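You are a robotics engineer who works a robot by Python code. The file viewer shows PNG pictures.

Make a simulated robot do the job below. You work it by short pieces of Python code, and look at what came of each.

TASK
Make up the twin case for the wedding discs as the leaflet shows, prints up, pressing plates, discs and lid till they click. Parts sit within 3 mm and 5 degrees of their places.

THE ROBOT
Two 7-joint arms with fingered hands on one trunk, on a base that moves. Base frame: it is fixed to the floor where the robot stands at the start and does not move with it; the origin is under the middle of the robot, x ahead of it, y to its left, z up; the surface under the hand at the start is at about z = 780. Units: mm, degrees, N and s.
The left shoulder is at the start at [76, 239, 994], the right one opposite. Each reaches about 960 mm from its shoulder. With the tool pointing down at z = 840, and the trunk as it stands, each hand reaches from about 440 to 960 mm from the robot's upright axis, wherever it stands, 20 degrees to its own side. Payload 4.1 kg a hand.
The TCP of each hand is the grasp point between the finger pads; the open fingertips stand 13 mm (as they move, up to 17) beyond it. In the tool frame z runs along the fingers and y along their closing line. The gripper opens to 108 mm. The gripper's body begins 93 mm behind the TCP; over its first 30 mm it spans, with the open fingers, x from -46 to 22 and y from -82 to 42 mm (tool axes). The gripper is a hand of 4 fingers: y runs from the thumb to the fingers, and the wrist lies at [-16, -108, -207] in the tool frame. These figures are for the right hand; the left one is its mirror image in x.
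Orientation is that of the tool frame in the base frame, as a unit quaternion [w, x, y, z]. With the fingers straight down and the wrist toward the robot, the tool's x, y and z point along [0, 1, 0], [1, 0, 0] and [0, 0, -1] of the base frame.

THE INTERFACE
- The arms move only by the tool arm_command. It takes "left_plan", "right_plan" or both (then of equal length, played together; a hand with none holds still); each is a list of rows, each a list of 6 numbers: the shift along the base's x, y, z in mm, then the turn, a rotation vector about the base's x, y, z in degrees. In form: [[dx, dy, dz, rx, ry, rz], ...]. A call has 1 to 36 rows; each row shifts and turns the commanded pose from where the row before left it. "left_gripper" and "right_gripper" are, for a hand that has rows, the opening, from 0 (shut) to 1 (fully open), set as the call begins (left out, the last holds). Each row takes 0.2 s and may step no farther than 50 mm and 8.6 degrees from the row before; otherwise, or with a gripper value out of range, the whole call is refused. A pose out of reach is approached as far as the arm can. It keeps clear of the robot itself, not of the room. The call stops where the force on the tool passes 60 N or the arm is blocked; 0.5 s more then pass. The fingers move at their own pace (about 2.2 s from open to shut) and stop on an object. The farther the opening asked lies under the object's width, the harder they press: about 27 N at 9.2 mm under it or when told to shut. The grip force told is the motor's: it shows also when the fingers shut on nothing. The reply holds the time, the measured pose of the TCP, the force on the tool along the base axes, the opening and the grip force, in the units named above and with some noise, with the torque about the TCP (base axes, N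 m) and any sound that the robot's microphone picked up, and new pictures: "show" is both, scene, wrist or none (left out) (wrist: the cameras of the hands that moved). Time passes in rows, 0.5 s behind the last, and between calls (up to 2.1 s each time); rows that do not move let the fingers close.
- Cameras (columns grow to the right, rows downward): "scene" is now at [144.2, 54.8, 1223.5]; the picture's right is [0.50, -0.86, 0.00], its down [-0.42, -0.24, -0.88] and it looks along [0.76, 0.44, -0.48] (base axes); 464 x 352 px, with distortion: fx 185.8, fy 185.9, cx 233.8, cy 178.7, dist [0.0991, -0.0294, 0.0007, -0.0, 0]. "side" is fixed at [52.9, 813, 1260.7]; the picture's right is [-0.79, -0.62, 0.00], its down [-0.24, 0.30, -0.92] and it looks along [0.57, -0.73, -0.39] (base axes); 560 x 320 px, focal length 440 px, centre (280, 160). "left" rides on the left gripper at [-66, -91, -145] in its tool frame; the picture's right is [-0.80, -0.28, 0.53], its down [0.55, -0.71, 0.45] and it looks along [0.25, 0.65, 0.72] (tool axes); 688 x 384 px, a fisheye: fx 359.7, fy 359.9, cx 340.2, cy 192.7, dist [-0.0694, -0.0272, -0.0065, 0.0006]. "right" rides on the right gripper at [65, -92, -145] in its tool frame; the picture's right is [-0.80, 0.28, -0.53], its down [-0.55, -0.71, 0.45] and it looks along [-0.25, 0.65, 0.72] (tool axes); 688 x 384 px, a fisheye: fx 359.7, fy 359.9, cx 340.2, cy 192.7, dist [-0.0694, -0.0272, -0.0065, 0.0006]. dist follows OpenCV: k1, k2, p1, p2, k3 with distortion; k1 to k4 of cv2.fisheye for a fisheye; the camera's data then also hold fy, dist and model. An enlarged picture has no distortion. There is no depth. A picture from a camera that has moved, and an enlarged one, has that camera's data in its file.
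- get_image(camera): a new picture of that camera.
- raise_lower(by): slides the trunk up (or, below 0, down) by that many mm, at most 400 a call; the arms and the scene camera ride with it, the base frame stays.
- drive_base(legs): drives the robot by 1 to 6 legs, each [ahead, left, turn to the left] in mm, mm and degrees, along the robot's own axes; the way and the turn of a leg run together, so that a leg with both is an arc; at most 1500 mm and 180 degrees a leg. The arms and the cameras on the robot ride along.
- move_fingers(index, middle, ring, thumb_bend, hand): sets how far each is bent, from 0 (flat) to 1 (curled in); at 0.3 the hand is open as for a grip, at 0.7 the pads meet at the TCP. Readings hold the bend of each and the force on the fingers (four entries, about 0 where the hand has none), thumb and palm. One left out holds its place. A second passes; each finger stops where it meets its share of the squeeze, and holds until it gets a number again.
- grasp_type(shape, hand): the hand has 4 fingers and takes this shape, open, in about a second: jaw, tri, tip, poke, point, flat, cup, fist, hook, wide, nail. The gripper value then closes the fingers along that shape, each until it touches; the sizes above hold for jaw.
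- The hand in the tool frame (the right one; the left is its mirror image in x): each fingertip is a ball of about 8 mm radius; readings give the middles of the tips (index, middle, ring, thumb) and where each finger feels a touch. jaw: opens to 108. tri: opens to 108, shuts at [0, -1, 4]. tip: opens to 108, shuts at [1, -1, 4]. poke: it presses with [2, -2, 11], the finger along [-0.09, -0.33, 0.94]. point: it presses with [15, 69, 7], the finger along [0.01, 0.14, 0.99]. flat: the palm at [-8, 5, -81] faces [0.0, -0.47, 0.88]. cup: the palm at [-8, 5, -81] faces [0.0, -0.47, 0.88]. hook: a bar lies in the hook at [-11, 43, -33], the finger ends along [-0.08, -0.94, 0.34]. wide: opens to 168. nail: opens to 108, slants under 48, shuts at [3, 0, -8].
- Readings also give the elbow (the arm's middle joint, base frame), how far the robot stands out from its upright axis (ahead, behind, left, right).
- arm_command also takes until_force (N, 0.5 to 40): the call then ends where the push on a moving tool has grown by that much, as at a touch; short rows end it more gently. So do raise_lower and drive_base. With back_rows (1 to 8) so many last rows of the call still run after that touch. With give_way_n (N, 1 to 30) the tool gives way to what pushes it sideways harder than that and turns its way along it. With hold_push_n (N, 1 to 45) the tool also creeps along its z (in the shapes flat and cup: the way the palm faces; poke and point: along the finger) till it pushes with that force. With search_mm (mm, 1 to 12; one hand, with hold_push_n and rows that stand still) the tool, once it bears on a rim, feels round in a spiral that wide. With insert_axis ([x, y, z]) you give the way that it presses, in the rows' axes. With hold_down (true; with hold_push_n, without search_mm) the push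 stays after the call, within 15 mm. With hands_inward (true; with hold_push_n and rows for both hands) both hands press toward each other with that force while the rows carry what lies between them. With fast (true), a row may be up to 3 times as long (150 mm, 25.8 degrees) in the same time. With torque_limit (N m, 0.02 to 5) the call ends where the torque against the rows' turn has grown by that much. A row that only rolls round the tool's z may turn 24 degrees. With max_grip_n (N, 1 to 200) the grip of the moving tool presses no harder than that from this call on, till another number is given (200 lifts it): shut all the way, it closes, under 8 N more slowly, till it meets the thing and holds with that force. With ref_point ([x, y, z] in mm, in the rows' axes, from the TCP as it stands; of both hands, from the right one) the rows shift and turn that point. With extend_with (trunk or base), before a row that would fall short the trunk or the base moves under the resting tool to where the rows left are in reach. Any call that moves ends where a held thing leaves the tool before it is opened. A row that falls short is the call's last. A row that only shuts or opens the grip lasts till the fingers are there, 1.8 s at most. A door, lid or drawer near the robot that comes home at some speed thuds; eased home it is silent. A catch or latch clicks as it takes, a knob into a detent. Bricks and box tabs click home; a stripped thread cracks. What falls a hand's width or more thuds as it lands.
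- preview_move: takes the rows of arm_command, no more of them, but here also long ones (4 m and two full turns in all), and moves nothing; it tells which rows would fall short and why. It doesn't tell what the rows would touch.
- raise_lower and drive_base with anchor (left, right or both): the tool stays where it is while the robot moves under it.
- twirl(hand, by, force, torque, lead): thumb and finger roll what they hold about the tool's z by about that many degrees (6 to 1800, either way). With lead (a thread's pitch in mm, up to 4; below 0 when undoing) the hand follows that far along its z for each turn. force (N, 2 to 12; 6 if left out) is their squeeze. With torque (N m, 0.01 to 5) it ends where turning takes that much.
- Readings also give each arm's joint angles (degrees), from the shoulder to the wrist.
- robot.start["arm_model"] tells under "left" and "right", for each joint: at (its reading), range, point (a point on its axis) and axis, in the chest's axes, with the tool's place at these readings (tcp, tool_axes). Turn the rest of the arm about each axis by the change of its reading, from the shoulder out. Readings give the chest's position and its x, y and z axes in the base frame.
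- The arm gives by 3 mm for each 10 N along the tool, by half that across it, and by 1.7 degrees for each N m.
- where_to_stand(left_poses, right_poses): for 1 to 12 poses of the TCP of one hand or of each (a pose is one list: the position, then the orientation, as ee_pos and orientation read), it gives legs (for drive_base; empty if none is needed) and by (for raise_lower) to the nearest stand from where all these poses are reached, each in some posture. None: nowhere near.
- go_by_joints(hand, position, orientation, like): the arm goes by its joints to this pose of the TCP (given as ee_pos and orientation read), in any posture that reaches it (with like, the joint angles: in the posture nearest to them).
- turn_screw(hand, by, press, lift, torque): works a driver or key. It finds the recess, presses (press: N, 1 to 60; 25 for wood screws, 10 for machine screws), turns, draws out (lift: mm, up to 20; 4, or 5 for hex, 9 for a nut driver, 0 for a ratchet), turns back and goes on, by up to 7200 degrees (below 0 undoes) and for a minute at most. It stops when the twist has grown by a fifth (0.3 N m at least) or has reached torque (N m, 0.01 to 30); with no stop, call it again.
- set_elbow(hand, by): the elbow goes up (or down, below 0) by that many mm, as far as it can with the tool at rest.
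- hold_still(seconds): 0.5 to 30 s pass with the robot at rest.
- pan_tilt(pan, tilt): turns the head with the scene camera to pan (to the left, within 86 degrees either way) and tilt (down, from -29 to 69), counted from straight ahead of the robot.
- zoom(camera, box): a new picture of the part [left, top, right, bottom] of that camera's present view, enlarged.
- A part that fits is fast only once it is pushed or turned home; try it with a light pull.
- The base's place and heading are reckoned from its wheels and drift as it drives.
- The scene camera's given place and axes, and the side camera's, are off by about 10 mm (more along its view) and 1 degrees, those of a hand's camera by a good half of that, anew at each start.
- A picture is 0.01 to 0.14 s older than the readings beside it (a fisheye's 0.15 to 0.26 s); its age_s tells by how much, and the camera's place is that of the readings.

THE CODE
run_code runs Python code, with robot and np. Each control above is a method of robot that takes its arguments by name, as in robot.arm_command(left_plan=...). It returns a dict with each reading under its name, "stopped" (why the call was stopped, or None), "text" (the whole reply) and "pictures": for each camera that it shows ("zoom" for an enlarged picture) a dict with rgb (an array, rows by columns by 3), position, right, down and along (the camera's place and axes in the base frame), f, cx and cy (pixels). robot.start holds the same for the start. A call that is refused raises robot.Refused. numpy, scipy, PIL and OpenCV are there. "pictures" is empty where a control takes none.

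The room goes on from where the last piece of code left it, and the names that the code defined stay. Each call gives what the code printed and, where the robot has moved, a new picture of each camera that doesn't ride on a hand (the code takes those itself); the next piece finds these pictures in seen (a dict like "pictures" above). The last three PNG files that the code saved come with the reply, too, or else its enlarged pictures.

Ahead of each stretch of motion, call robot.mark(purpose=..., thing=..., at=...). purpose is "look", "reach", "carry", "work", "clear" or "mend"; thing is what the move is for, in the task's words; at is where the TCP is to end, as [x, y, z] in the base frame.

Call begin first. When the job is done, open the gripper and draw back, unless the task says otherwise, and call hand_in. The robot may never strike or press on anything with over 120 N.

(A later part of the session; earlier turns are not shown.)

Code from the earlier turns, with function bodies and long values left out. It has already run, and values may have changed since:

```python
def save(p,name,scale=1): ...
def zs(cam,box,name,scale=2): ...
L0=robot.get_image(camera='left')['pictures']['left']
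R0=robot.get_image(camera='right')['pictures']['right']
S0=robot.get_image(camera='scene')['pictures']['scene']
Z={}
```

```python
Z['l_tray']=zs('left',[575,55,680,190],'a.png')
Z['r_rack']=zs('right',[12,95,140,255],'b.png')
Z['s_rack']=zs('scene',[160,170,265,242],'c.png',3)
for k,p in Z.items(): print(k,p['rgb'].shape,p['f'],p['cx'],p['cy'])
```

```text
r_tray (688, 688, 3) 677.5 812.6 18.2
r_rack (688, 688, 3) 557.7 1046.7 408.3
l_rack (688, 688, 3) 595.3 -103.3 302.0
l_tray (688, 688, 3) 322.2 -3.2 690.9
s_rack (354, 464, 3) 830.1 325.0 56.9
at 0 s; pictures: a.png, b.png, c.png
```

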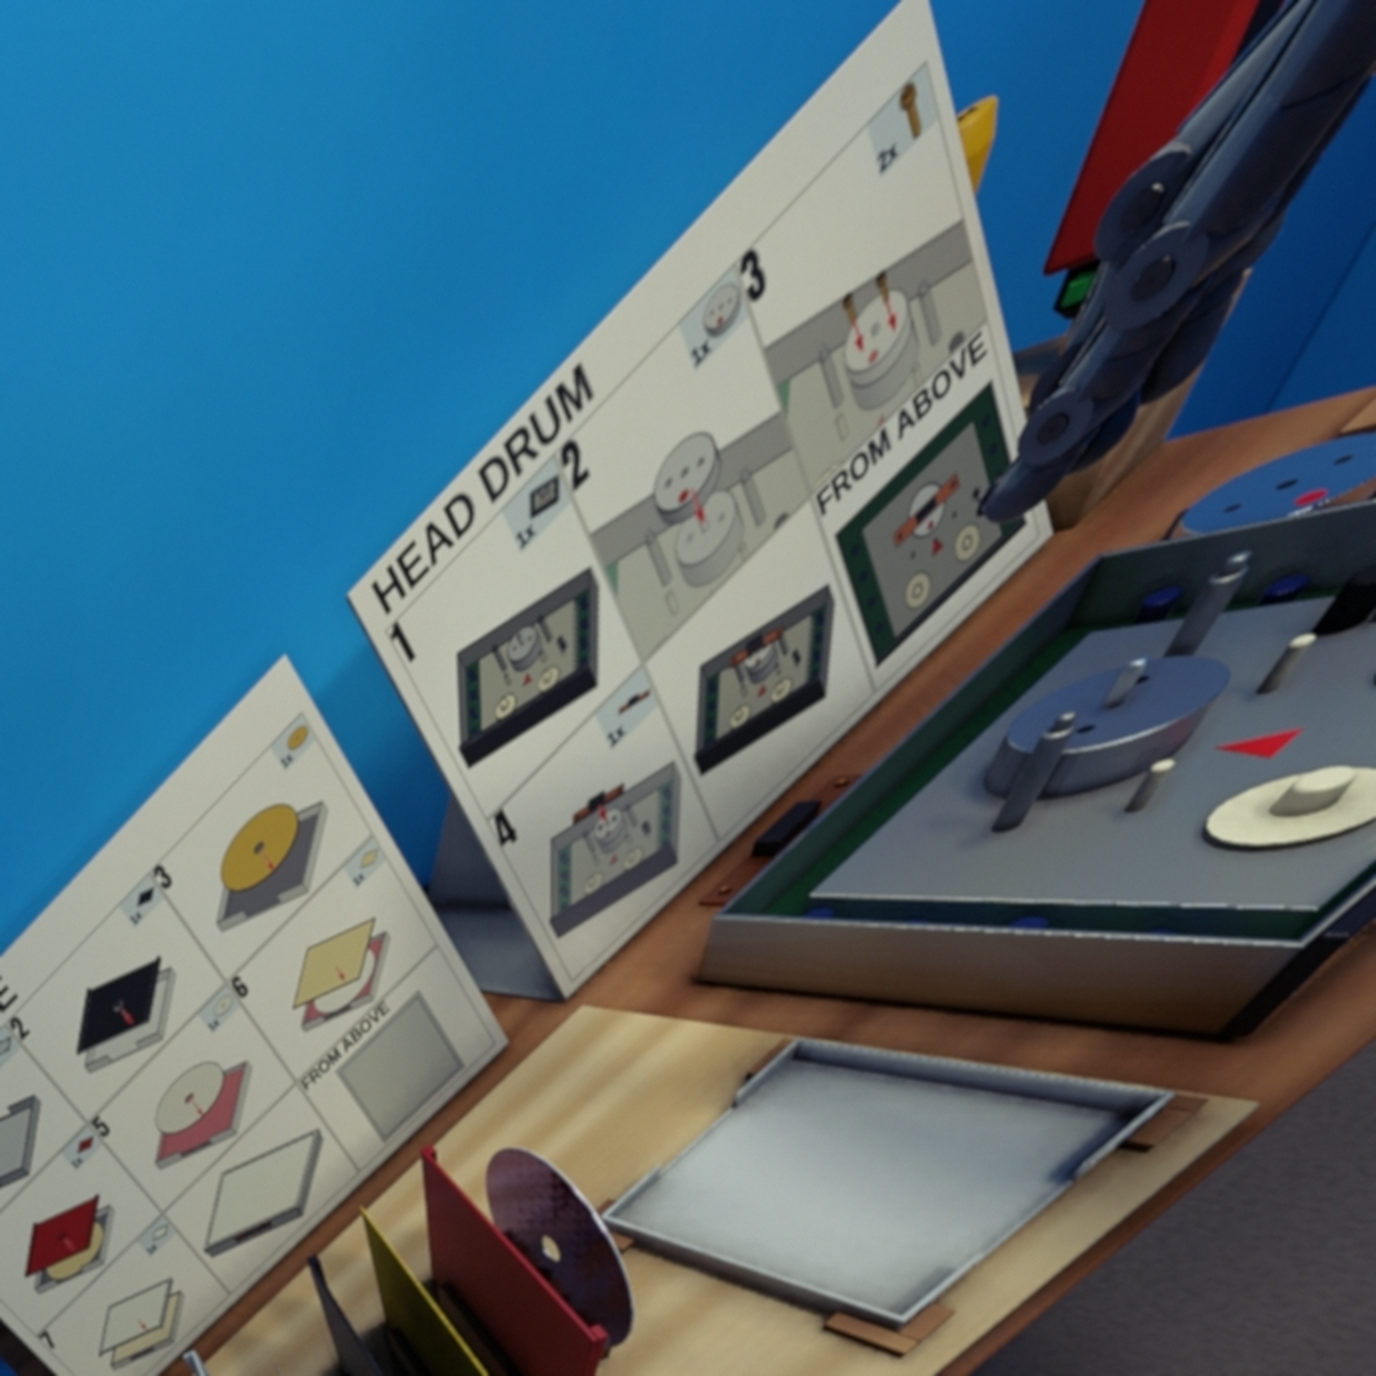

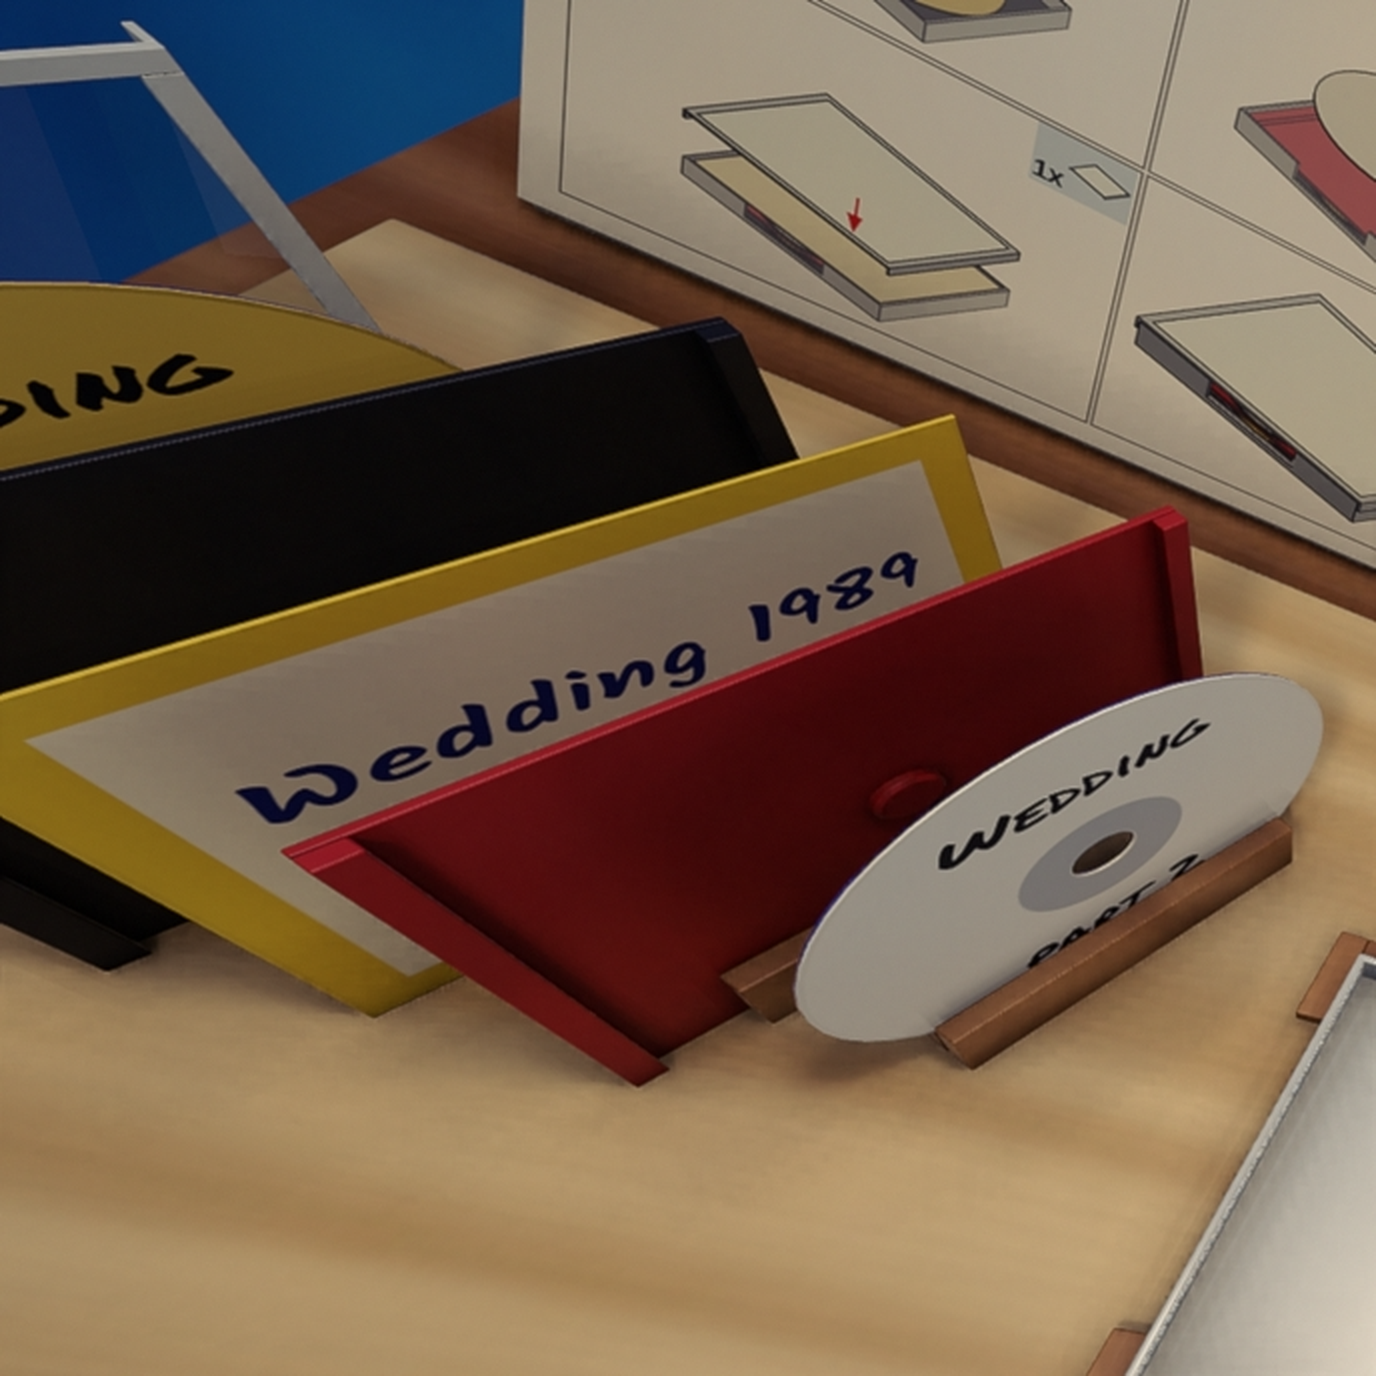

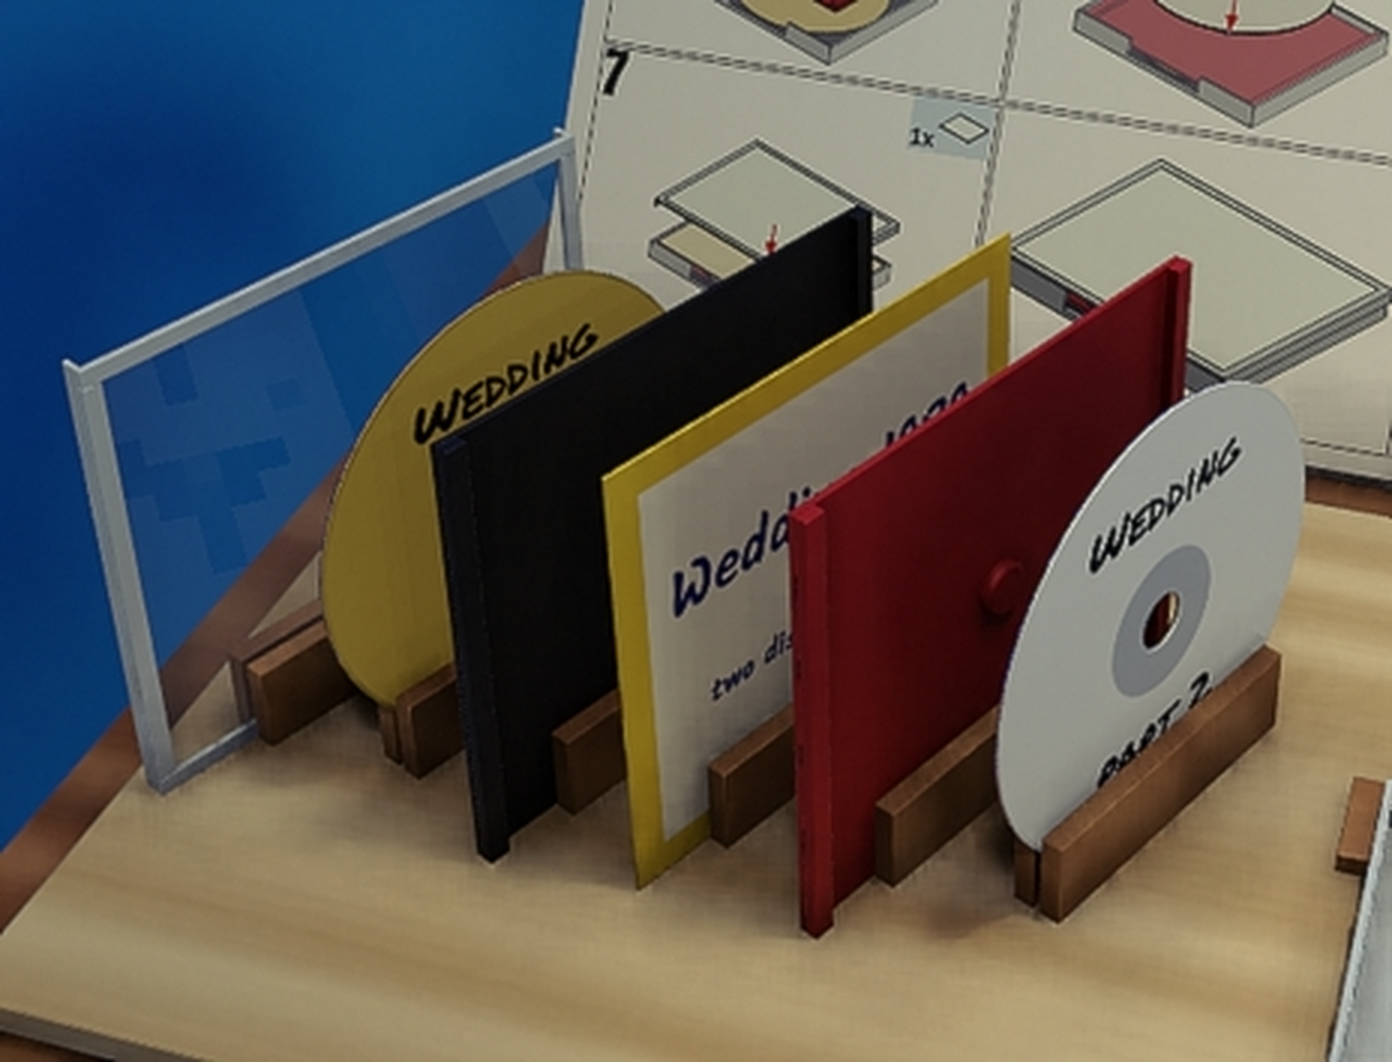

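```python
Z['s_tray']=zs('scene',[250,215,330,292],'a.png',3)
Z['d_rack']=zs('side',[150,160,290,320],'b.png',3)
Z['s_all']=zs('scene',[140,110,340,300],'c.png',3)
for k,p in Z.items(): print(k,p['rgb'].shape,p['f'],p['cx'],p['cy'])
```

```text
r_tray (688, 688, 3) 677.5 812.6 18.2
r_rack (688, 688, 3) 557.7 1046.7 408.3
l_rack (688, 688, 3) 595.3 -103.3 302.0
l_tray (688, 688, 3) 322.2 -3.2 690.9
s_rack (354, 464, 3) 830.1 325.0 56.9
s_tray (354, 464, 3) 885.5 -28.7 -168.4
d_rack (320, 560, 3) 879.2 400.0 0.0
s_all (354, 464, 3) 356.1 220.8 130.0
at 0 s; pictures: a.png, b.png, c.png
```

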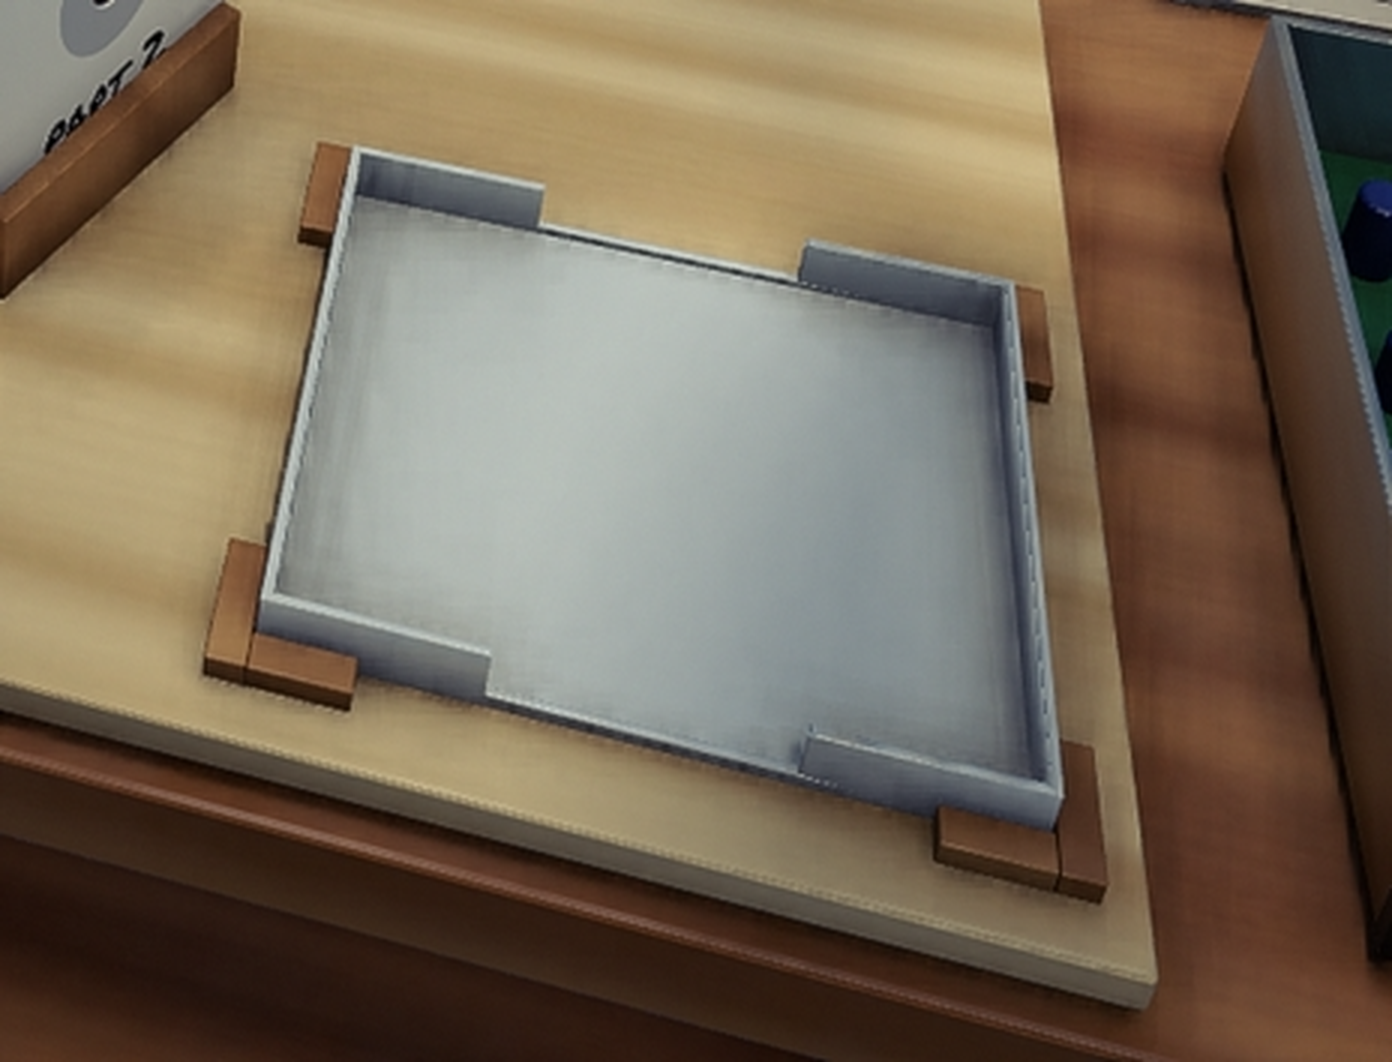

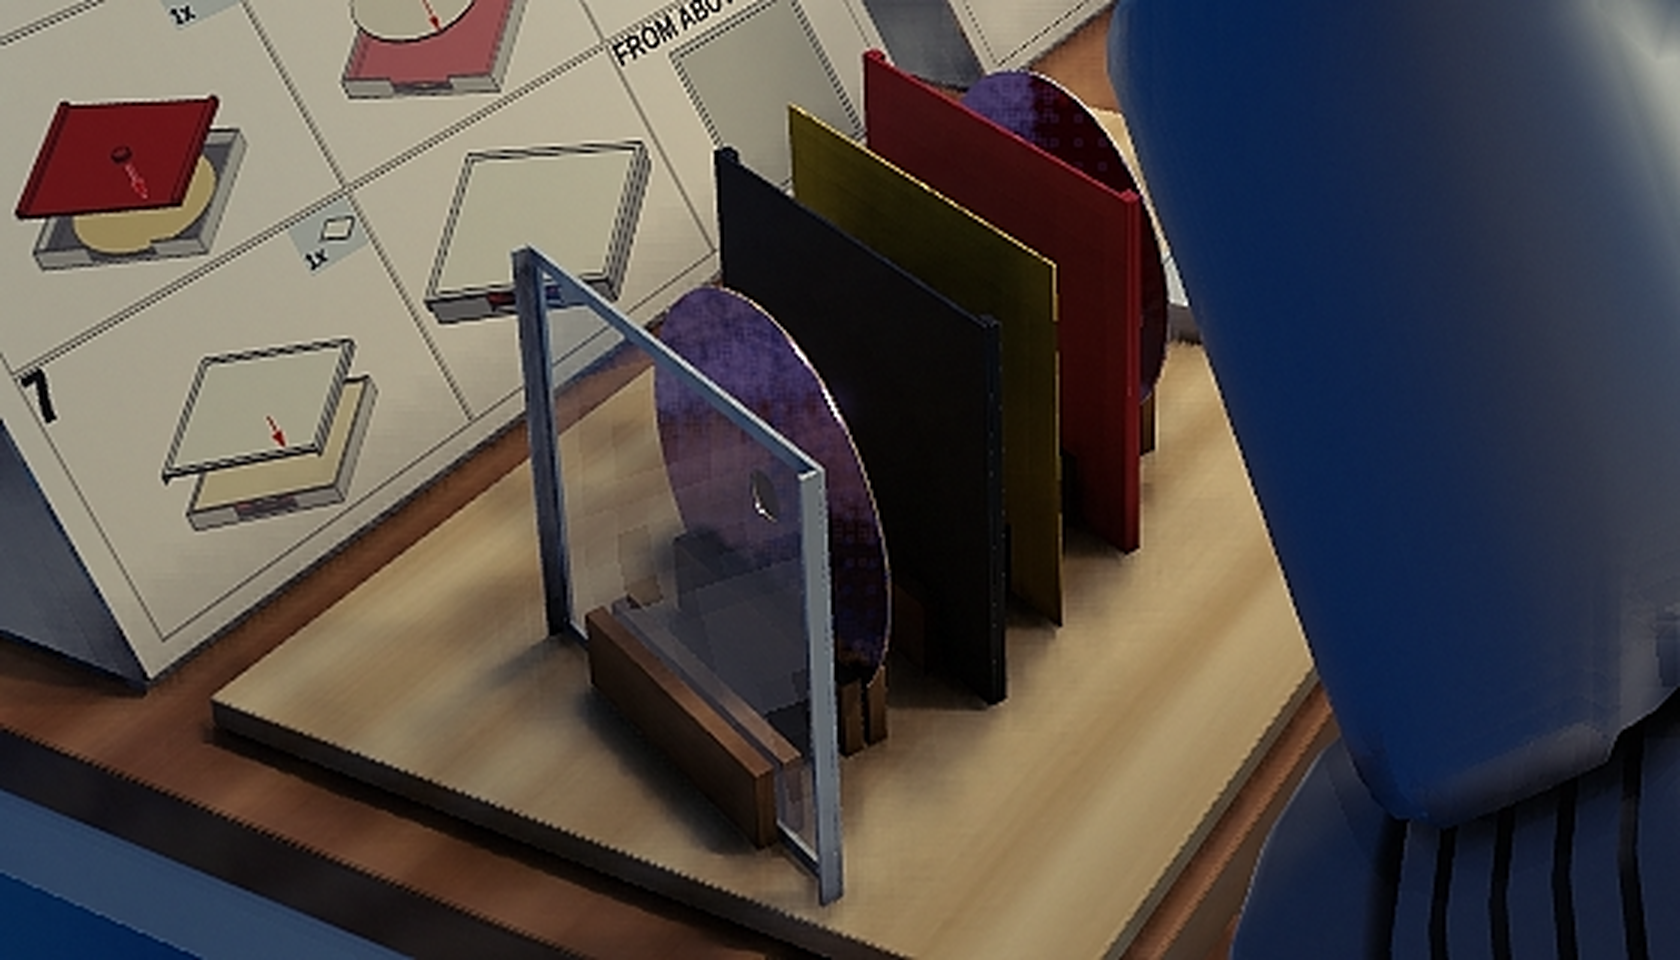

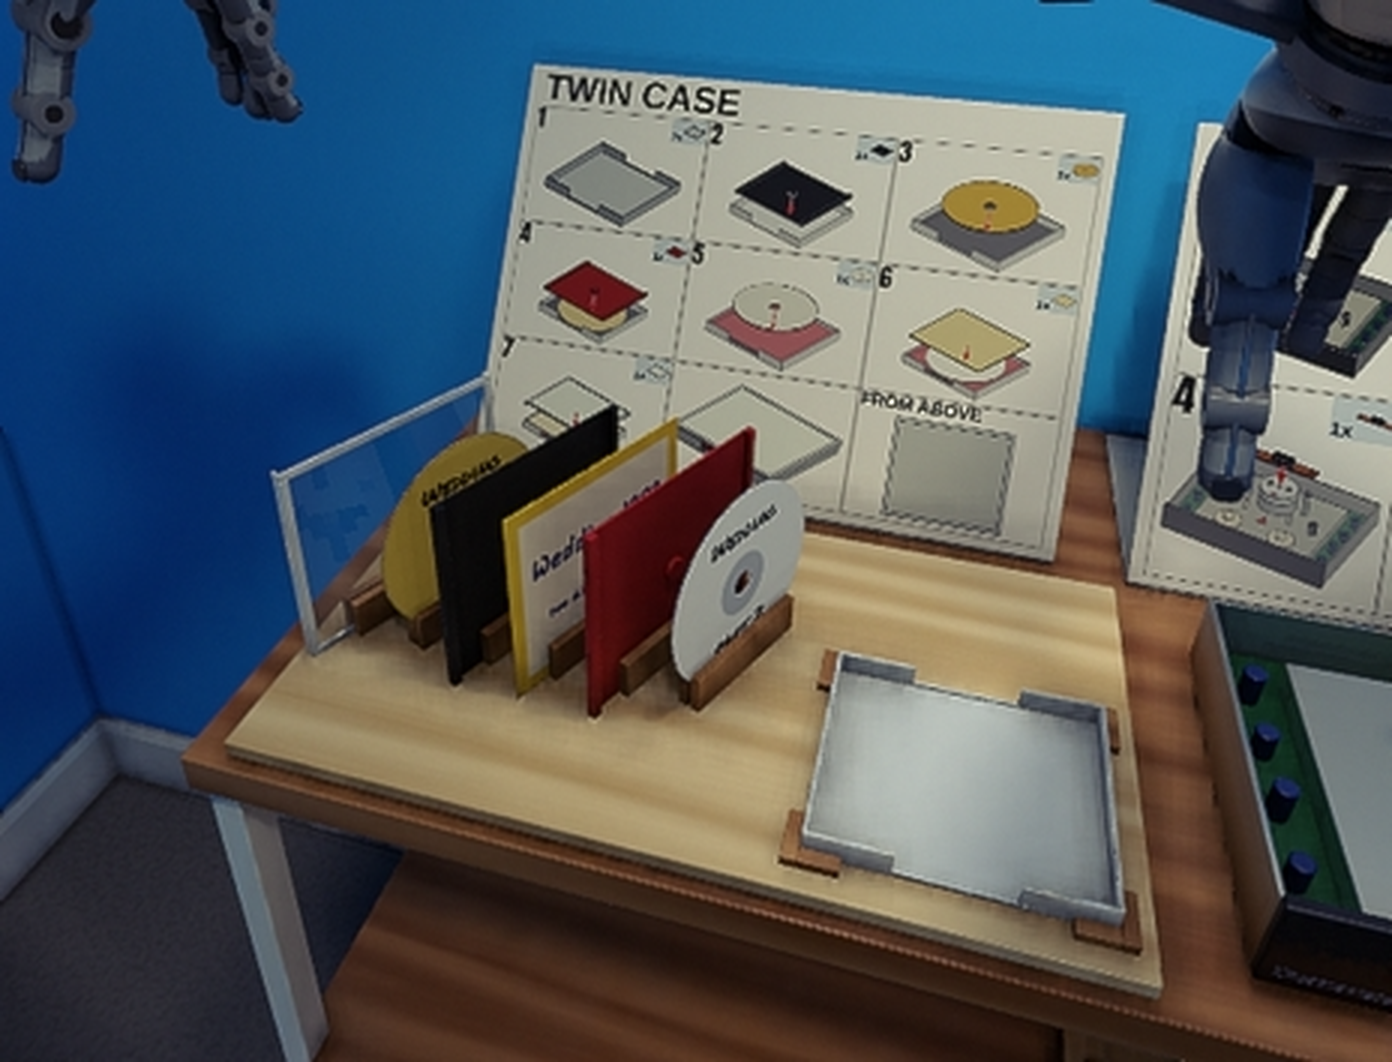

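```python
from scipy.spatial.transform import Rotation as Rot
from scipy.optimize import least_squares
np.set_printoptions(precision=1,suppress=True,linewidth=150)
obs={
'r_tray':(2,dict(tFL=(736,204),tFR=(1270,368),tNR=(1131,874),tNL=(421,768),kNL=(349,810),kNR=(1143,920),kFL=(714,177),kFR=(1293,356),bNR=(1158,981),wh=(421,80))),
's_tray':(3,dict(tFL=(354,147),tFR=(1014,281),tNR=(1062,797),tNL=(262,597),kNL=(204,657),kNR=(1106,884),kFL=(318,143),kFR=(1046,290),bNR=(1156,981))),
'l_tray':(2,dict(tFL=(603,1216),tFR=(795,1041),tNR=(1174,1094),tNL=(903,1323),bFR=(581,1006),bNR=(1259,1103),pTR=(286,654),pBR=(508,1043))),
'l_rack':(2,dict(bFL=(27,720),bNL=(621,1344),tFL=(917,298),rFTb=(584,179),rNTb=(895,528),rNTf=(925,513),rNBf=(866,718),cFT=(474,282),cNT=(751,657),cNB=(738,817),kFTb=(372,378),kNTb=(619,778),kNTf=(640,768),kNBf=(650,905),wh=(822,358),lNT=(360,1022),lNTt=(334,1031),lFT=(163,548),lFTt=(145,557),lNB=(437,1103))),
's_rack':(3,dict(rNTb=(790,514),rNTf=(806,523),rFTf=(1191,264),rFTb=(1176,257),rNBf=(817,938),cNT=(604,477),cFT=(1010,234),cNB=(639,889),kNTb=(432,448),kNTf=(447,456),kFTf=(872,212),kNBf=(493,864),lNT=(82,373),lNTt=(65,361),lFT=(574,140),lNB=(163,794),wh=(1162,619))),
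'r_rack':(2,dict(rNTb=(282,851),rNTf=(313,873),rFTf=(1187,520),rFTb=(1170,506),rNBf=(638,1087),cFT=(955,417),cNB=(375,1017),kFTf=(741,334),kNBf=(108,971),lFT=(163,44),lFTt=(130,21),wh=(1103,853),bFL=(393,219),pBL=(518,198))),
'd_rack':(3,dict(lNT=(823,467),lFT=(530,246),lNB=(843,898),lNTt=(803,477),kFTb=(716,152),kNTb=(984,325),cFT=(791,105),cNT=(1055,265),cNB=(1061,626),rFTb=(864,54),rNTb=(1125,201),rNTf=(1139,197),rNBf=(1139,546),bFL=(214,699),pBL=(149,679))),
's_all':(3,dict(bNL=(226,742),bNR=(1161,985),bFR=(1114,588),pTR=(1124,114),pBR=(1053,558))),
}
def camR(p): 
    M=np.array([p['right'],p['down'],p['along']]).T
    U,_,Vt=np.linalg.svd(M); return U@Vt
def ray(p,uv,s=1,corr=None):
    R=camR(p); o=np.array(p['position'],float)
    if corr is not None:
        o=o+R@corr[:3]; R=R@Rot.from_rotvec(np.radians(corr[3:6])).as_matrix()
    d=R@np.array([(uv[0]/s-p['cx'])/p['f'],(uv[1]/s-p['cy'])/p['f'],1]); return o,d/np.linalg.norm(d)
def proj(p,X,s=1,corr=None):
    R=camR(p); o=np.array(p['position'],float)
    if corr is not None:
        o=o+R@corr[:3]; R=R@Rot.from_rotvec(np.radians(corr[3:6])).as_matrix()
    c=(np.asarray(X,float)-o)@R
    return np.stack([(c[...,0]/c[...,2]*p['f']+p['cx'])*s,(c[...,1]/c[...,2]*p['f']+p['cy'])*s],-1)
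def tri(rays):
    A=np.zeros((3,3));b=np.zeros(3)
    for o,d in rays:
        M=np.eye(3)-np.outer(d,d);A+=M;b+=M@o
    return np.linalg.solve(A,b)
names=sorted({n for s,d in obs.values() for n in d})
X0={n:tri([ray(Z[k],d[n],s) for k,(s,d) in obs.items() if n in d]) for n in names}
cams=['r','l','s','d']; sig={'r':(3.5,.35),'l':(3.5,.35),'s':(7,.6),'d':(7,.6)}
def unpack(x): return {c:x[6*i:6*i+6] for i,c in enumerate(cams)},{n:x[24+3*i:27+3*i] for i,n in enumerate(names)}
def res(x):
    C,P=unpack(x); r=[]
    for k,(s,d) in obs.items():
        for n,uv in d.items(): r+=list((proj(Z[k],P[n],s,C[k[0]])-uv)/2.0)
    for c in cams: r+=list(C[c][:3]/sig[c][0])+list(C[c][3:]/sig[c][1])
    for g in (['bNL','bNR','bFL','bFR','cNB','rNBf','kNBf','lNB'],['tFL','tFR','tNL','tNR'],['kFL','kFR','kNL','kNR']):
        z=np.array([P[n][2] for n in g]); r+=list((z-z.mean())/0.3)
    return np.array(r)
sol=least_squares(res,np.concatenate([np.zeros(24)]+[X0[n] for n in names]),loss='soft_l1')
C0,P0=unpack(sol.x)
print(np.sqrt(np.mean(res(sol.x)**2)))
for c in cams: print(c,C0[c][:3],np.round(C0[c][3:],2).tolist())
for n in names: print(n,P0[n],X0[n])
for a,b in [('tFL','tFR'),('tNL','tNR'),('tFL','tNL'),('tFR','tNR'),('rFTb','rNTb'),('kFTb','kNTb'),('cFT','cNT'),('lFT','lNT'),('cNT','cNB'),('rNTf','rNBf'),('lNT','lNB'),('bFL','bFR'),('bFL','bNL')]:
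    d=P0[a]-P0[b]; print(a,b,round(np.linalg.norm(d),1),round(np.degrees(np.arctan2(d[1],d[0])),1))
```

```text
0.5525709878118763
r [ 2.5 -0.4 -4.9] [0.54, -0.77, 0.04]
l [-0.3  2.3  6.8] [0.28, -0.15, 0.64]
s [ 3.7 -3.2 -2.8] [-0.66, 1.21, -0.12]
d [1.3 5.2 4.5] [0.32, -0.27, -0.69]
bFL [647.9 503.  786.6] [654.2 499.  779.4]
bFR [751.8  54.1 786.8] [728.3  72.2 811.1]
bNL [383.3 442.  786.8] [373.8 438.1 807. ]
bNR [487.5  -6.7 786.7] [481.4   4.9 802.9]
cFT [619.3 301.4 907.4] [615.1 301.9 911.3]
cNB [485.9 326.5 786.7] [483.8 326.8 789.7]
cNT [485.2 327.7 907.7] [477.  331.9 917. ]
kFL [600.7 191.2 792.1] [599.  196.6 792.9]
kFR [637.1  35.7 792.2] [625.8  44.5 806.6]
kFTb [609.5 340.9 908.7] [611.9 336.1 908.4]
kFTf [609.6 335.9 908.2] [619.2 351.6 894.6]
kNBf [475.3 362.2 786.7] [472.5 360.9 791.3]
kNL [461.  159.  792.1] [461.6 164.8 789.8]
kNR [496.9   4.  792.2] [494.5  12.3 799.2]
kNTb [475.5 366.6 907.9] [467.5 370.  917.3]
kNTf [475.  361.9 907.5] [463.6 362.4 922.7]
lFT [596.6 419.5 913.1] [594.1 419.7 914.8]
lFTt [597.4 425.3 913.3] [603.2 421.5 904.1]
lNB [453.  447.9 786.7] [445.3 450.9 797.3]
lNT [453.  446.8 913.4] [445.4 449.  921.8]
lNTt [453.7 452.9 913.7] [446.1 455.1 922.2]
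pBL [677.  505.8 780.5] [685.5 499.8 773.9]
pBR [767.5  95.1 783. ] [742.2 111.5 808. ]
pTR [ 912.4  126.7 1043.6] [ 884.3  142.6 1054.7]
rFTb [628.5 260.1 908.3] [623.5 261.1 912.9]
rFTf [628.3 255.8 907.8] [633.  264.9 900.3]
rNBf [493.6 281.6 787. ] [491.2 282.  791.3]
rNTb [494.3 286.7 908. ] [492.1 286.6 910.8]
rNTf [493.3 281.4 908.2] [491.1 281.3 911.1]
tFL [594.  180.4 801.7] [586.6 181.8 815.7]
tFR [626.2  42.3 801.5] [616.   50.2 818. ]
tNL [471.  152.5 801.6] [467.7 154.4 812.4]
tNR [502.9  14.  801.6] [498.   21.9 817.6]
wh [571.  233.5 846.3] [568.5 231.8 850.9]
tFL tFR 141.8 103.1
tNL tNR 142.1 103.0
tFL tNL 126.1 12.8
tFR tNR 126.4 12.9
rFTb rNTb 136.8 -11.2
kFTb kNTb 136.4 -10.9
cFT cNT 136.7 -11.1
lFT lNT 146.2 -10.7
cNT cNB 120.9 122.0
rNTf rNBf 121.2 -145.8
lNT lNB 126.7 -90.9
bFL bFR 460.8 103.0
bFL bNL 271.6 13.0
at 0 s; pictures: none, as the robot has not moved
```

```python
AM=robot.start['arm_model']
st=dict(robot.start)
def q2R(q): return Rot.from_quat([q[1],q[2],q[3],q[0]]).as_matrix()
def R2q(R): q=Rot.from_matrix(R).as_quat(); return [q[3],q[0],q[1],q[2]]
def fk(h,q,chest=None):
    m=AM[h]; R=np.eye(3); t=np.zeros(3); pts=[]
    for i in range(7):
        a=np.array(m['axis'][i]); a=a/np.linalg.norm(a); p=np.array(m['point'][i])
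        pts.append(R@p+t)
        Ri=Rot.from_rotvec(a*np.radians(q[i]-m['at'][i])).as_matrix()
        t=R@(p-Ri@p)+t; R=R@Ri
    cp=np.array(st['chest position']) if chest is None else np.array(chest); CA=np.array(st['chest axes']).T
    return CA@(R@np.array(m['tcp'])+t)+cp, CA@R@np.array(m['tool_axes']).T, [CA@p+cp for p in pts]
def ik(h,p,R,q0,chest=None,w=0.02):
    rg=np.array(AM[h]['range'])
    def f(q):
        a,B,_=fk(h,q,chest); return np.concatenate([a-p,200*Rot.from_matrix(B@R.T).as_rotvec(),w*(q-q0)])
    s=least_squares(f,np.clip(q0,rg[:,0]+1,rg[:,1]-1),bounds=(rg[:,0],rg[:,1]),max_nfev=60); return s.x,np.linalg.norm(s.fun[:6])
def Ryz(y,z):
    z=np.array(z,float);z/=np.linalg.norm(z);y=np.array(y,float);y-=z*(y@z);y/=np.linalg.norm(y);return np.array([np.cross(y,z),y,z]).T
def dirv(a): return np.array([np.cos(np.radians(a)),np.sin(np.radians(a)),0])
UP=np.array([0,0,1.])
def Rtray(pitch,yaw=13,opt='A'):
    f=dirv(yaw); c,s=np.cos(np.radians(pitch)),np.sin(np.radians(pitch)); z=c*f-s*UP; y=-(s*f+c*UP)
    return Ryz(y if opt=='A' else -y,z)
def Rrack(yaw=-11,opt='A'): return Ryz(dirv(yaw+90)*(1 if opt=='A' else -1),-UP)
rng=np.random.default_rng(0)
for h in ('left','right'):
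  for nm,p,R in [('rack',[542,353,897],Rrack()),('tray',[500,86,818],Rtray(15))]:
    rg=np.array(AM[h]['range']); out=[]
    for k in range(10):
        q0=np.array(AM[h]['at']) if k==0 else rng.uniform(rg[:,0],rg[:,1])
        q,e=ik(h,np.array(p),R,q0)
        if e<1: print(h,nm,k,q,'margin',round(np.min(np.minimum(q-rg[:,0],rg[:,1]-q))),'elbow',fk(h,q)[2][3])
```

```text
left rack 0 [  90.1   77.1  -77.6  130.2   84.4 -115.   146.9] margin 0 elbow [ 310.9  533.5 1114.4]
left rack 2 [  90.3   75.2  -73.9  107.3 -104.1  115.   -56.7] margin 0 elbow [ 320.8  525.7 1115.2]
left rack 3 [ 127.9  -23.   132.6  108.3 -121.7  -48.7   31.7] margin 0 elbow [ 343.6  -40.1 1123.5]
left rack 4 [-48.1 147.   51.4 122.3  94.8 -87.4 142.9] margin 0 elbow [ 264.3  456.2 1237. ]
left rack 6 [ 127.9  -23.   132.6  108.3 -121.7  -48.7   31.7] margin 0 elbow [ 343.6  -40.1 1123.5]
left rack 7 [  90.4   75.2  -73.9  107.3 -104.1  115.   -56.7] margin 0 elbow [ 320.9  525.6 1115.3]
left tray 2 [ 100.    37.3  -88.7  128.  -116.8   93.4  126.1] margin 16 elbow [ 456.7  311.  1110.1]
left tray 3 [ 116.6   33.5 -105.7  127.3 -111.9   76.4  135. ] margin 17 elbow [ 430.2  258.2 1200.2]
right rack 1 [ 134.4   -0.8 -133.1   64.4   25.    32.   122.4] margin 14 elbow [ 356.7  -24.6 1211.2]
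right rack 5 [ 80.5 -22.1 -23.4  67.   42.  -92.   -3.6] margin 1 elbow [381.3   2.3 918. ]
right rack 7 [ 118.3    3.5 -105.    52.3  -31.2   41.1  153.8] margin 18 elbow [ 414.9  -65.2 1147.1]
right tray 0 [  67.3   14.2  -53.   120.1 -144.   115.    76.8] margin 0 elbow [ 449.7 -229.7  869. ]
right tray 1 [  67.3   14.2  -53.   120.1 -144.   115.    76.8] margin 0 elbow [ 449.7 -229.7  869. ]
right tray 3 [  67.3   14.2  -53.   120.1 -143.9  115.    76.9] margin 0 elbow [ 449.7 -229.8  869.1]
right tray 4 [ 110.2   22.3  -92.1  116.7 -117.3   75.4  112.4] margin 27 elbow [ 452.  -193.5 1148.1]
at 0 s; pictures: none, as the robot has not moved
```

```python
import time
from scipy.spatial.transform import Slerp
def jac(h,q,chest):
    m=AM[h]; R=np.eye(3); t=np.zeros(3); pts=[];ax=[]
    for i in range(7):
        a=AX[h][i]; p=PT[h][i]
        pts.append(R@p+t); ax.append(R@a)
        th=np.radians(q[i]-m['at'][i]); K=KK[h][i]; Ri=np.eye(3)+np.sin(th)*K+(1-np.cos(th))*K@K
        t=R@(p-Ri@p)+t; R=R@Ri
    CA=CA0; P=CA@(R@np.array(m['tcp'])+t)+chest; pts=np.array(pts)@CA.T+chest; ax=np.array(ax)@CA.T
    J=np.vstack([np.cross(ax,P-pts).T,200*ax.T])*np.pi/180
    return P,CA@R@TA[h],J,pts
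CA0=np.array(st['chest axes']).T; CH0=np.array(st['chest position'])
AX={h:[np.array(a)/np.linalg.norm(a) for a in AM[h]['axis']] for h in AM}; PT={h:np.array(AM[h]['point']) for h in AM}
KK={h:[np.array([[0,-a[2],a[1]],[a[2],0,-a[0]],[-a[1],a[0],0]]) for a in AX[h]] for h in AM}
TA={h:Rot.from_matrix(np.array(AM[h]['tool_axes']).T).as_matrix() for h in AM}
RG={h:np.array(AM[h]['range']) for h in AM}
def marg(h,q): return np.min(np.minimum(q-RG[h][:,0],RG[h][:,1]-q))
def ik2(h,p,R,q,chest,n=60,k=1.0):
    q=np.array(q,float); lo,hi=RG[h].T
    for it in range(n):
        P,B,J,pts=jac(h,q,chest)
        e=np.concatenate([p-P,200*Rot.from_matrix(R@B.T).as_rotvec()])
        Ji=J.T@np.linalg.inv(J@J.T+0.05*np.eye(6))
        g=np.exp(-(q-lo)/12)-np.exp(-(hi-q)/12); 
        N=np.eye(7)-np.linalg.pinv(J)@J
        dn=N@g*25*k*(it<n-4); dn*=min(1,3/(np.abs(dn).max()+1e-9))
        dq=Ji@e; dq*=min(1,15/(np.abs(dq).max()+1e-9))
        q=np.clip(q+dq+dn,lo,hi)
    return q,np.linalg.norm(e),pts
def carry_path(pr,Rr,pt,Rt,n=10):
    out=[(np.array(pr,float),Rr),(np.array(pr)+[0,0,130.],Rr)]
    sl=Slerp([0,1],Rot.from_matrix([Rr,Rt])); a=out[-1][0]; b=np.array(pt)+[0,0,80.]
    for s in np.linspace(0,1,n+1)[1:]: out.append((a+(b-a)*s,sl(s).as_matrix()))
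    out.append((np.array(pt,float),Rt)); return out
t0=time.time()
for h in ('left','right'):
  for dz in (0,150,300):
    ch=CH0+[0,0,dz]; sols=[]
    path=carry_path([542,353,897],Rrack(),[500,86,818],Rtray(15))
    for k in range(14):
        q,e,_=ik2(h,path[-1][0],path[-1][1],rng.uniform(*RG[h].T),ch,n=70)
        if e<1 and not any(np.abs(q-s).max()<15 for s in sols): sols.append(q)
    for q in sols:
        qq=q; mm=[];ee=0
        for p,R in path[::-1]:
            qq,e,pts=ik2(h,p,R,qq,ch,n=14); mm.append(marg(h,qq)); ee=max(ee,e)
        print(h,dz,'tray',q.round(),'rack',qq.round(),'minmarg',round(min(mm)),'err',round(ee))
print(time.time()-t0)
```

```text
left 0 tray [ 114.   34. -103.  127. -112.   79.  134.] rack [ 122.   72. -119.  107.  -91.   93.  -54.] minmarg 14 err 0
left 150 tray [  88.   29. -120.  136.   33.  -91.  -27.] rack [ 116.   63. -138.  131.   75.  -74. -172.] minmarg 0 err 137
left 150 tray [ -1. -11. -23. 134. 149. 101.  17.] rack [  37.  -15.   31.  129.  113.  111. -165.] minmarg 0 err 132
left 150 tray [   4.   -6.  -45.  122.  -35. -104. -137.] rack [ 116.   63. -138.  131.   75.  -74. -172.] minmarg 0 err 194
left 150 tray [  94.   25. -108.  121. -132.   85.  139.] rack [ 103.   67. -116.  108. -103.   85.  -41.] minmarg 15 err 0
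left 300 tray [  56.   27. -112.  114.   12.  -92.  -45.] rack [ 102.   46. -147.  121.   63.  -60. -172.] minmarg 0 err 79
left 300 tray [  78.   17. -116.  105. -147.   80.  140.] rack [  84.   57. -113.  100. -115.   80.  -33.] minmarg 17 err 0
left 300 tray [ -7.  -3. -25. 116. 154.  78.  32.] rack [  18.  -10.   22.  118.  132.  103. -141.] minmarg 0 err 11
left 300 tray [   6.   11.  -58.  106.  -25.  -88. -108.] rack [ 102.   46. -147.  121.   63.  -60. -172.] minmarg 0 err 79
right 0 tray [ 112.   22.  -94.  117. -116.   73.  114.] rack [ 119.    3. -106.   53.  -29.   41.  153.] minmarg 18 err 0
right 0 tray [ 108.   24. -103.  136.   50.  -79.  -48.] rack [112.   5. -80.  72. 102. -47.  12.] minmarg 6 err 0
right 150 tray [  83.   17. -109.  125.   28.  -86.  -53.] rack [ 97.   0. -86.  73.  84. -41.  18.] minmarg 12 err 0
right 150 tray [  97.   12. -103.  111. -135.   75.  121.] rack [ 105.   -2. -108.   51.  -41.   31.  154.] minmarg 12 err 0
right 300 tray [  55.   14. -107.  104.    8.  -82.  -68.] rack [ 79.  -8. -88.  61.  72. -38.  11.] minmarg 15 err 0
right 300 tray [  82.    3. -114.   95. -148.   69.  124.] rack [ 76. -12. -78.  33. -87.  41. 151.] minmarg 8 err 0
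8.531742811203003
at 0 s; pictures: none, as the robot has not moved
```

```python
slots={'lid':[534,432,902],'gold':[543,391,896],'black':[551.6,351,897],'card':[561,312,897],'red':[570,271,897],'white':[580,232,896]}
for dz in (0,100,200):
    ch=CH0+[0,0,dz]
    for nm in ('lid','black','white'):
        path=carry_path(slots[nm],Rrack(),[500,96,822],Rtray(20))+[(np.array([500,96,815.]),Rtray(35)),(np.array([470,90,815.]),Rtray(35))]
        qq=np.array([122,72,-119,107,-91,93,-54.]); qq,e,_=ik2('left',*path[0],qq,ch,n=60); mm=[];qs=[]
        for p,R in path:
            qq,e,pts=ik2('left',p,R,qq,ch,n=20); mm.append(round(marg('left',qq)) if e<1 else -1); qs.append(qq.round())
        print(dz,nm,mm,qs[0],qs[1],qs[-1],pts[3].round())
    for yaw in (0,45,75,103):
        R=Ryz(dirv(yaw),-UP); q,e,pts=ik2('right',np.array([595,108,800.]),R,AM['right']['at'],ch,n=80); print('  right',yaw,q.round(),round(e,1),round(marg('right',q)),pts[3].round())
```

```text
0 lid [20, 12, 13, 16, 19, 23, 28, 24, 20, 18, 17, 18, 17, 24, 20] [ 119.   84. -115.  106.  -98.   95.  -64.] [ 137.   83. -120.   97.  -91.  103.  -76.] [ 111.   44. -100.  124.  -94.   69.  115.] [ 423.  334. 1185.]
0 black [21, 14, 16, 18, 21, 25, 29, 26, 22, 20, 18, 18, 17, 24, 20] [ 121.   72. -117.  105.  -92.   94.  -54.] [ 137.   72. -122.   96.  -84.  101.  -67.] [ 112.   44. -100.  124.  -94.   69.  115.] [ 423.  334. 1185.]
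0 white [23, 16, 18, 21, 24, 27, 31, 30, 26, 22, 20, 18, 17, 24, 20] [ 123.   53. -118.   97.  -82.   92.  -47.] [ 136.   54. -122.   89.  -74.   99.  -60.] [ 112.   44. -100.  124.  -93.   69.  115.] [ 423.  334. 1185.]
  right 0 [ 109.   24.  -95.   89. -108.   69.  -86.] 0.0 46 [ 456. -210. 1141.]
  right 45 [  99.   34.  -89.   90.  -99.   46. -141.] 0.0 31 [ 463. -293. 1097.]
  right 75 [  79.   30.  -64.   80.  -90.   59. -172.] 76.2 0 [ 467. -308.  972.]
  right 103 [  74.   17.  -46.   61.  -87.   81. -172.] 216.9 0 [ 465. -240.  919.]
100 lid [26, 18, 20, 23, 26, 26, 22, 19, 16, 15, 15, 17, 20, 26, 21] [ 104.   81. -111.  108. -105.   89.  -55.] [ 122.   84. -115.  105.  -97.   97.  -67.] [  99.   38. -102.  123. -108.   70.  122.] [ 458.  317. 1199.]
100 black [26, 19, 22, 24, 28, 28, 24, 21, 19, 17, 16, 17, 20, 26, 21] [ 108.   69. -114.  107.  -99.   89.  -46.] [ 124.   72. -118.  103.  -90.   96.  -57.] [  99.   38. -102.  123. -108.   70.  122.] [ 458.  317. 1199.]
100 white [27, 21, 24, 27, 30, 33, 30, 26, 22, 20, 18, 17, 20, 26, 21] [ 111.   50. -116.   98.  -89.   88.  -38.] [ 126.   54. -118.   96.  -80.   94.  -49.] [  99.   38. -102.  123. -108.   70.  122.] [ 458.  317. 1199.]
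  right 0 [ 100.   19.  -98.   87. -118.   67.  -80.] 0.0 42 [ 471. -196. 1174.]
  right 45 [  94.   30.  -96.   88. -109.   39. -134.] 0.0 38 [ 473. -274. 1150.]
  right 75 [  75.   29.  -73.   78.  -90.   48. -172.] 87.8 0 [ 462. -306. 1036.]
  right 103 [  68.   16.  -52.   57.  -88.   74. -172.] 242.6 0 [ 451. -238.  974.]
200 lid [31, 23, 26, 29, 27, 24, 21, 19, 17, 16, 18, 21, 27, 31, 27] [  90.   76. -108.  107. -113.   84.  -48.] [ 107.   83. -110.  108. -104.   92.  -58.] [  86.   33. -103.  117. -121.   71.  124.] [ 468.  314. 1200.]
200 black [30, 24, 27, 30, 30, 27, 24, 21, 19, 18, 19, 21, 27, 31, 27] [  94.   64. -111.  105. -107.   85.  -39.] [ 111.   70. -114.  107.  -97.   91.  -48.] [  86.   33. -103.  117. -121.   71.  124.] [ 468.  313. 1200.]
200 white [30, 25, 28, 31, 34, 33, 29, 26, 23, 21, 20, 21, 27, 31, 27] [  99.   46. -114.   96.  -98.   85.  -32.] [ 114.   52. -115.   98.  -87.   90.  -41.] [  86.   33. -103.  117. -121.   71.  124.] [ 468.  313. 1200.]
  right 0 [  92.   14. -102.   81. -126.   64.  -76.] 0.0 37 [ 473. -178. 1202.]
  right 45 [  86.   24.  -99.   81. -119.   34. -129.] 0.0 43 [ 475. -255. 1186.]
  right 75 [  69.   25.  -79.   70.  -90.   40. -172.] 111.6 0 [ 451. -292. 1085.]
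  right 103 [  63.   11.  -55.   45.  -88.   68. -172.] 283.8 0 [ 434. -215. 1034.]
at 0 s; pictures: none, as the robot has not moved
```

```python
a=zs('scene',[95,50,185,150],'a.png',3)
b=zs('right',[90,40,290,180],'b.png',2)
c=zs('scene',[225,192,262,238],'c.png',3)
```

```text
at 0 s; pictures: a.png, b.png, c.png
```

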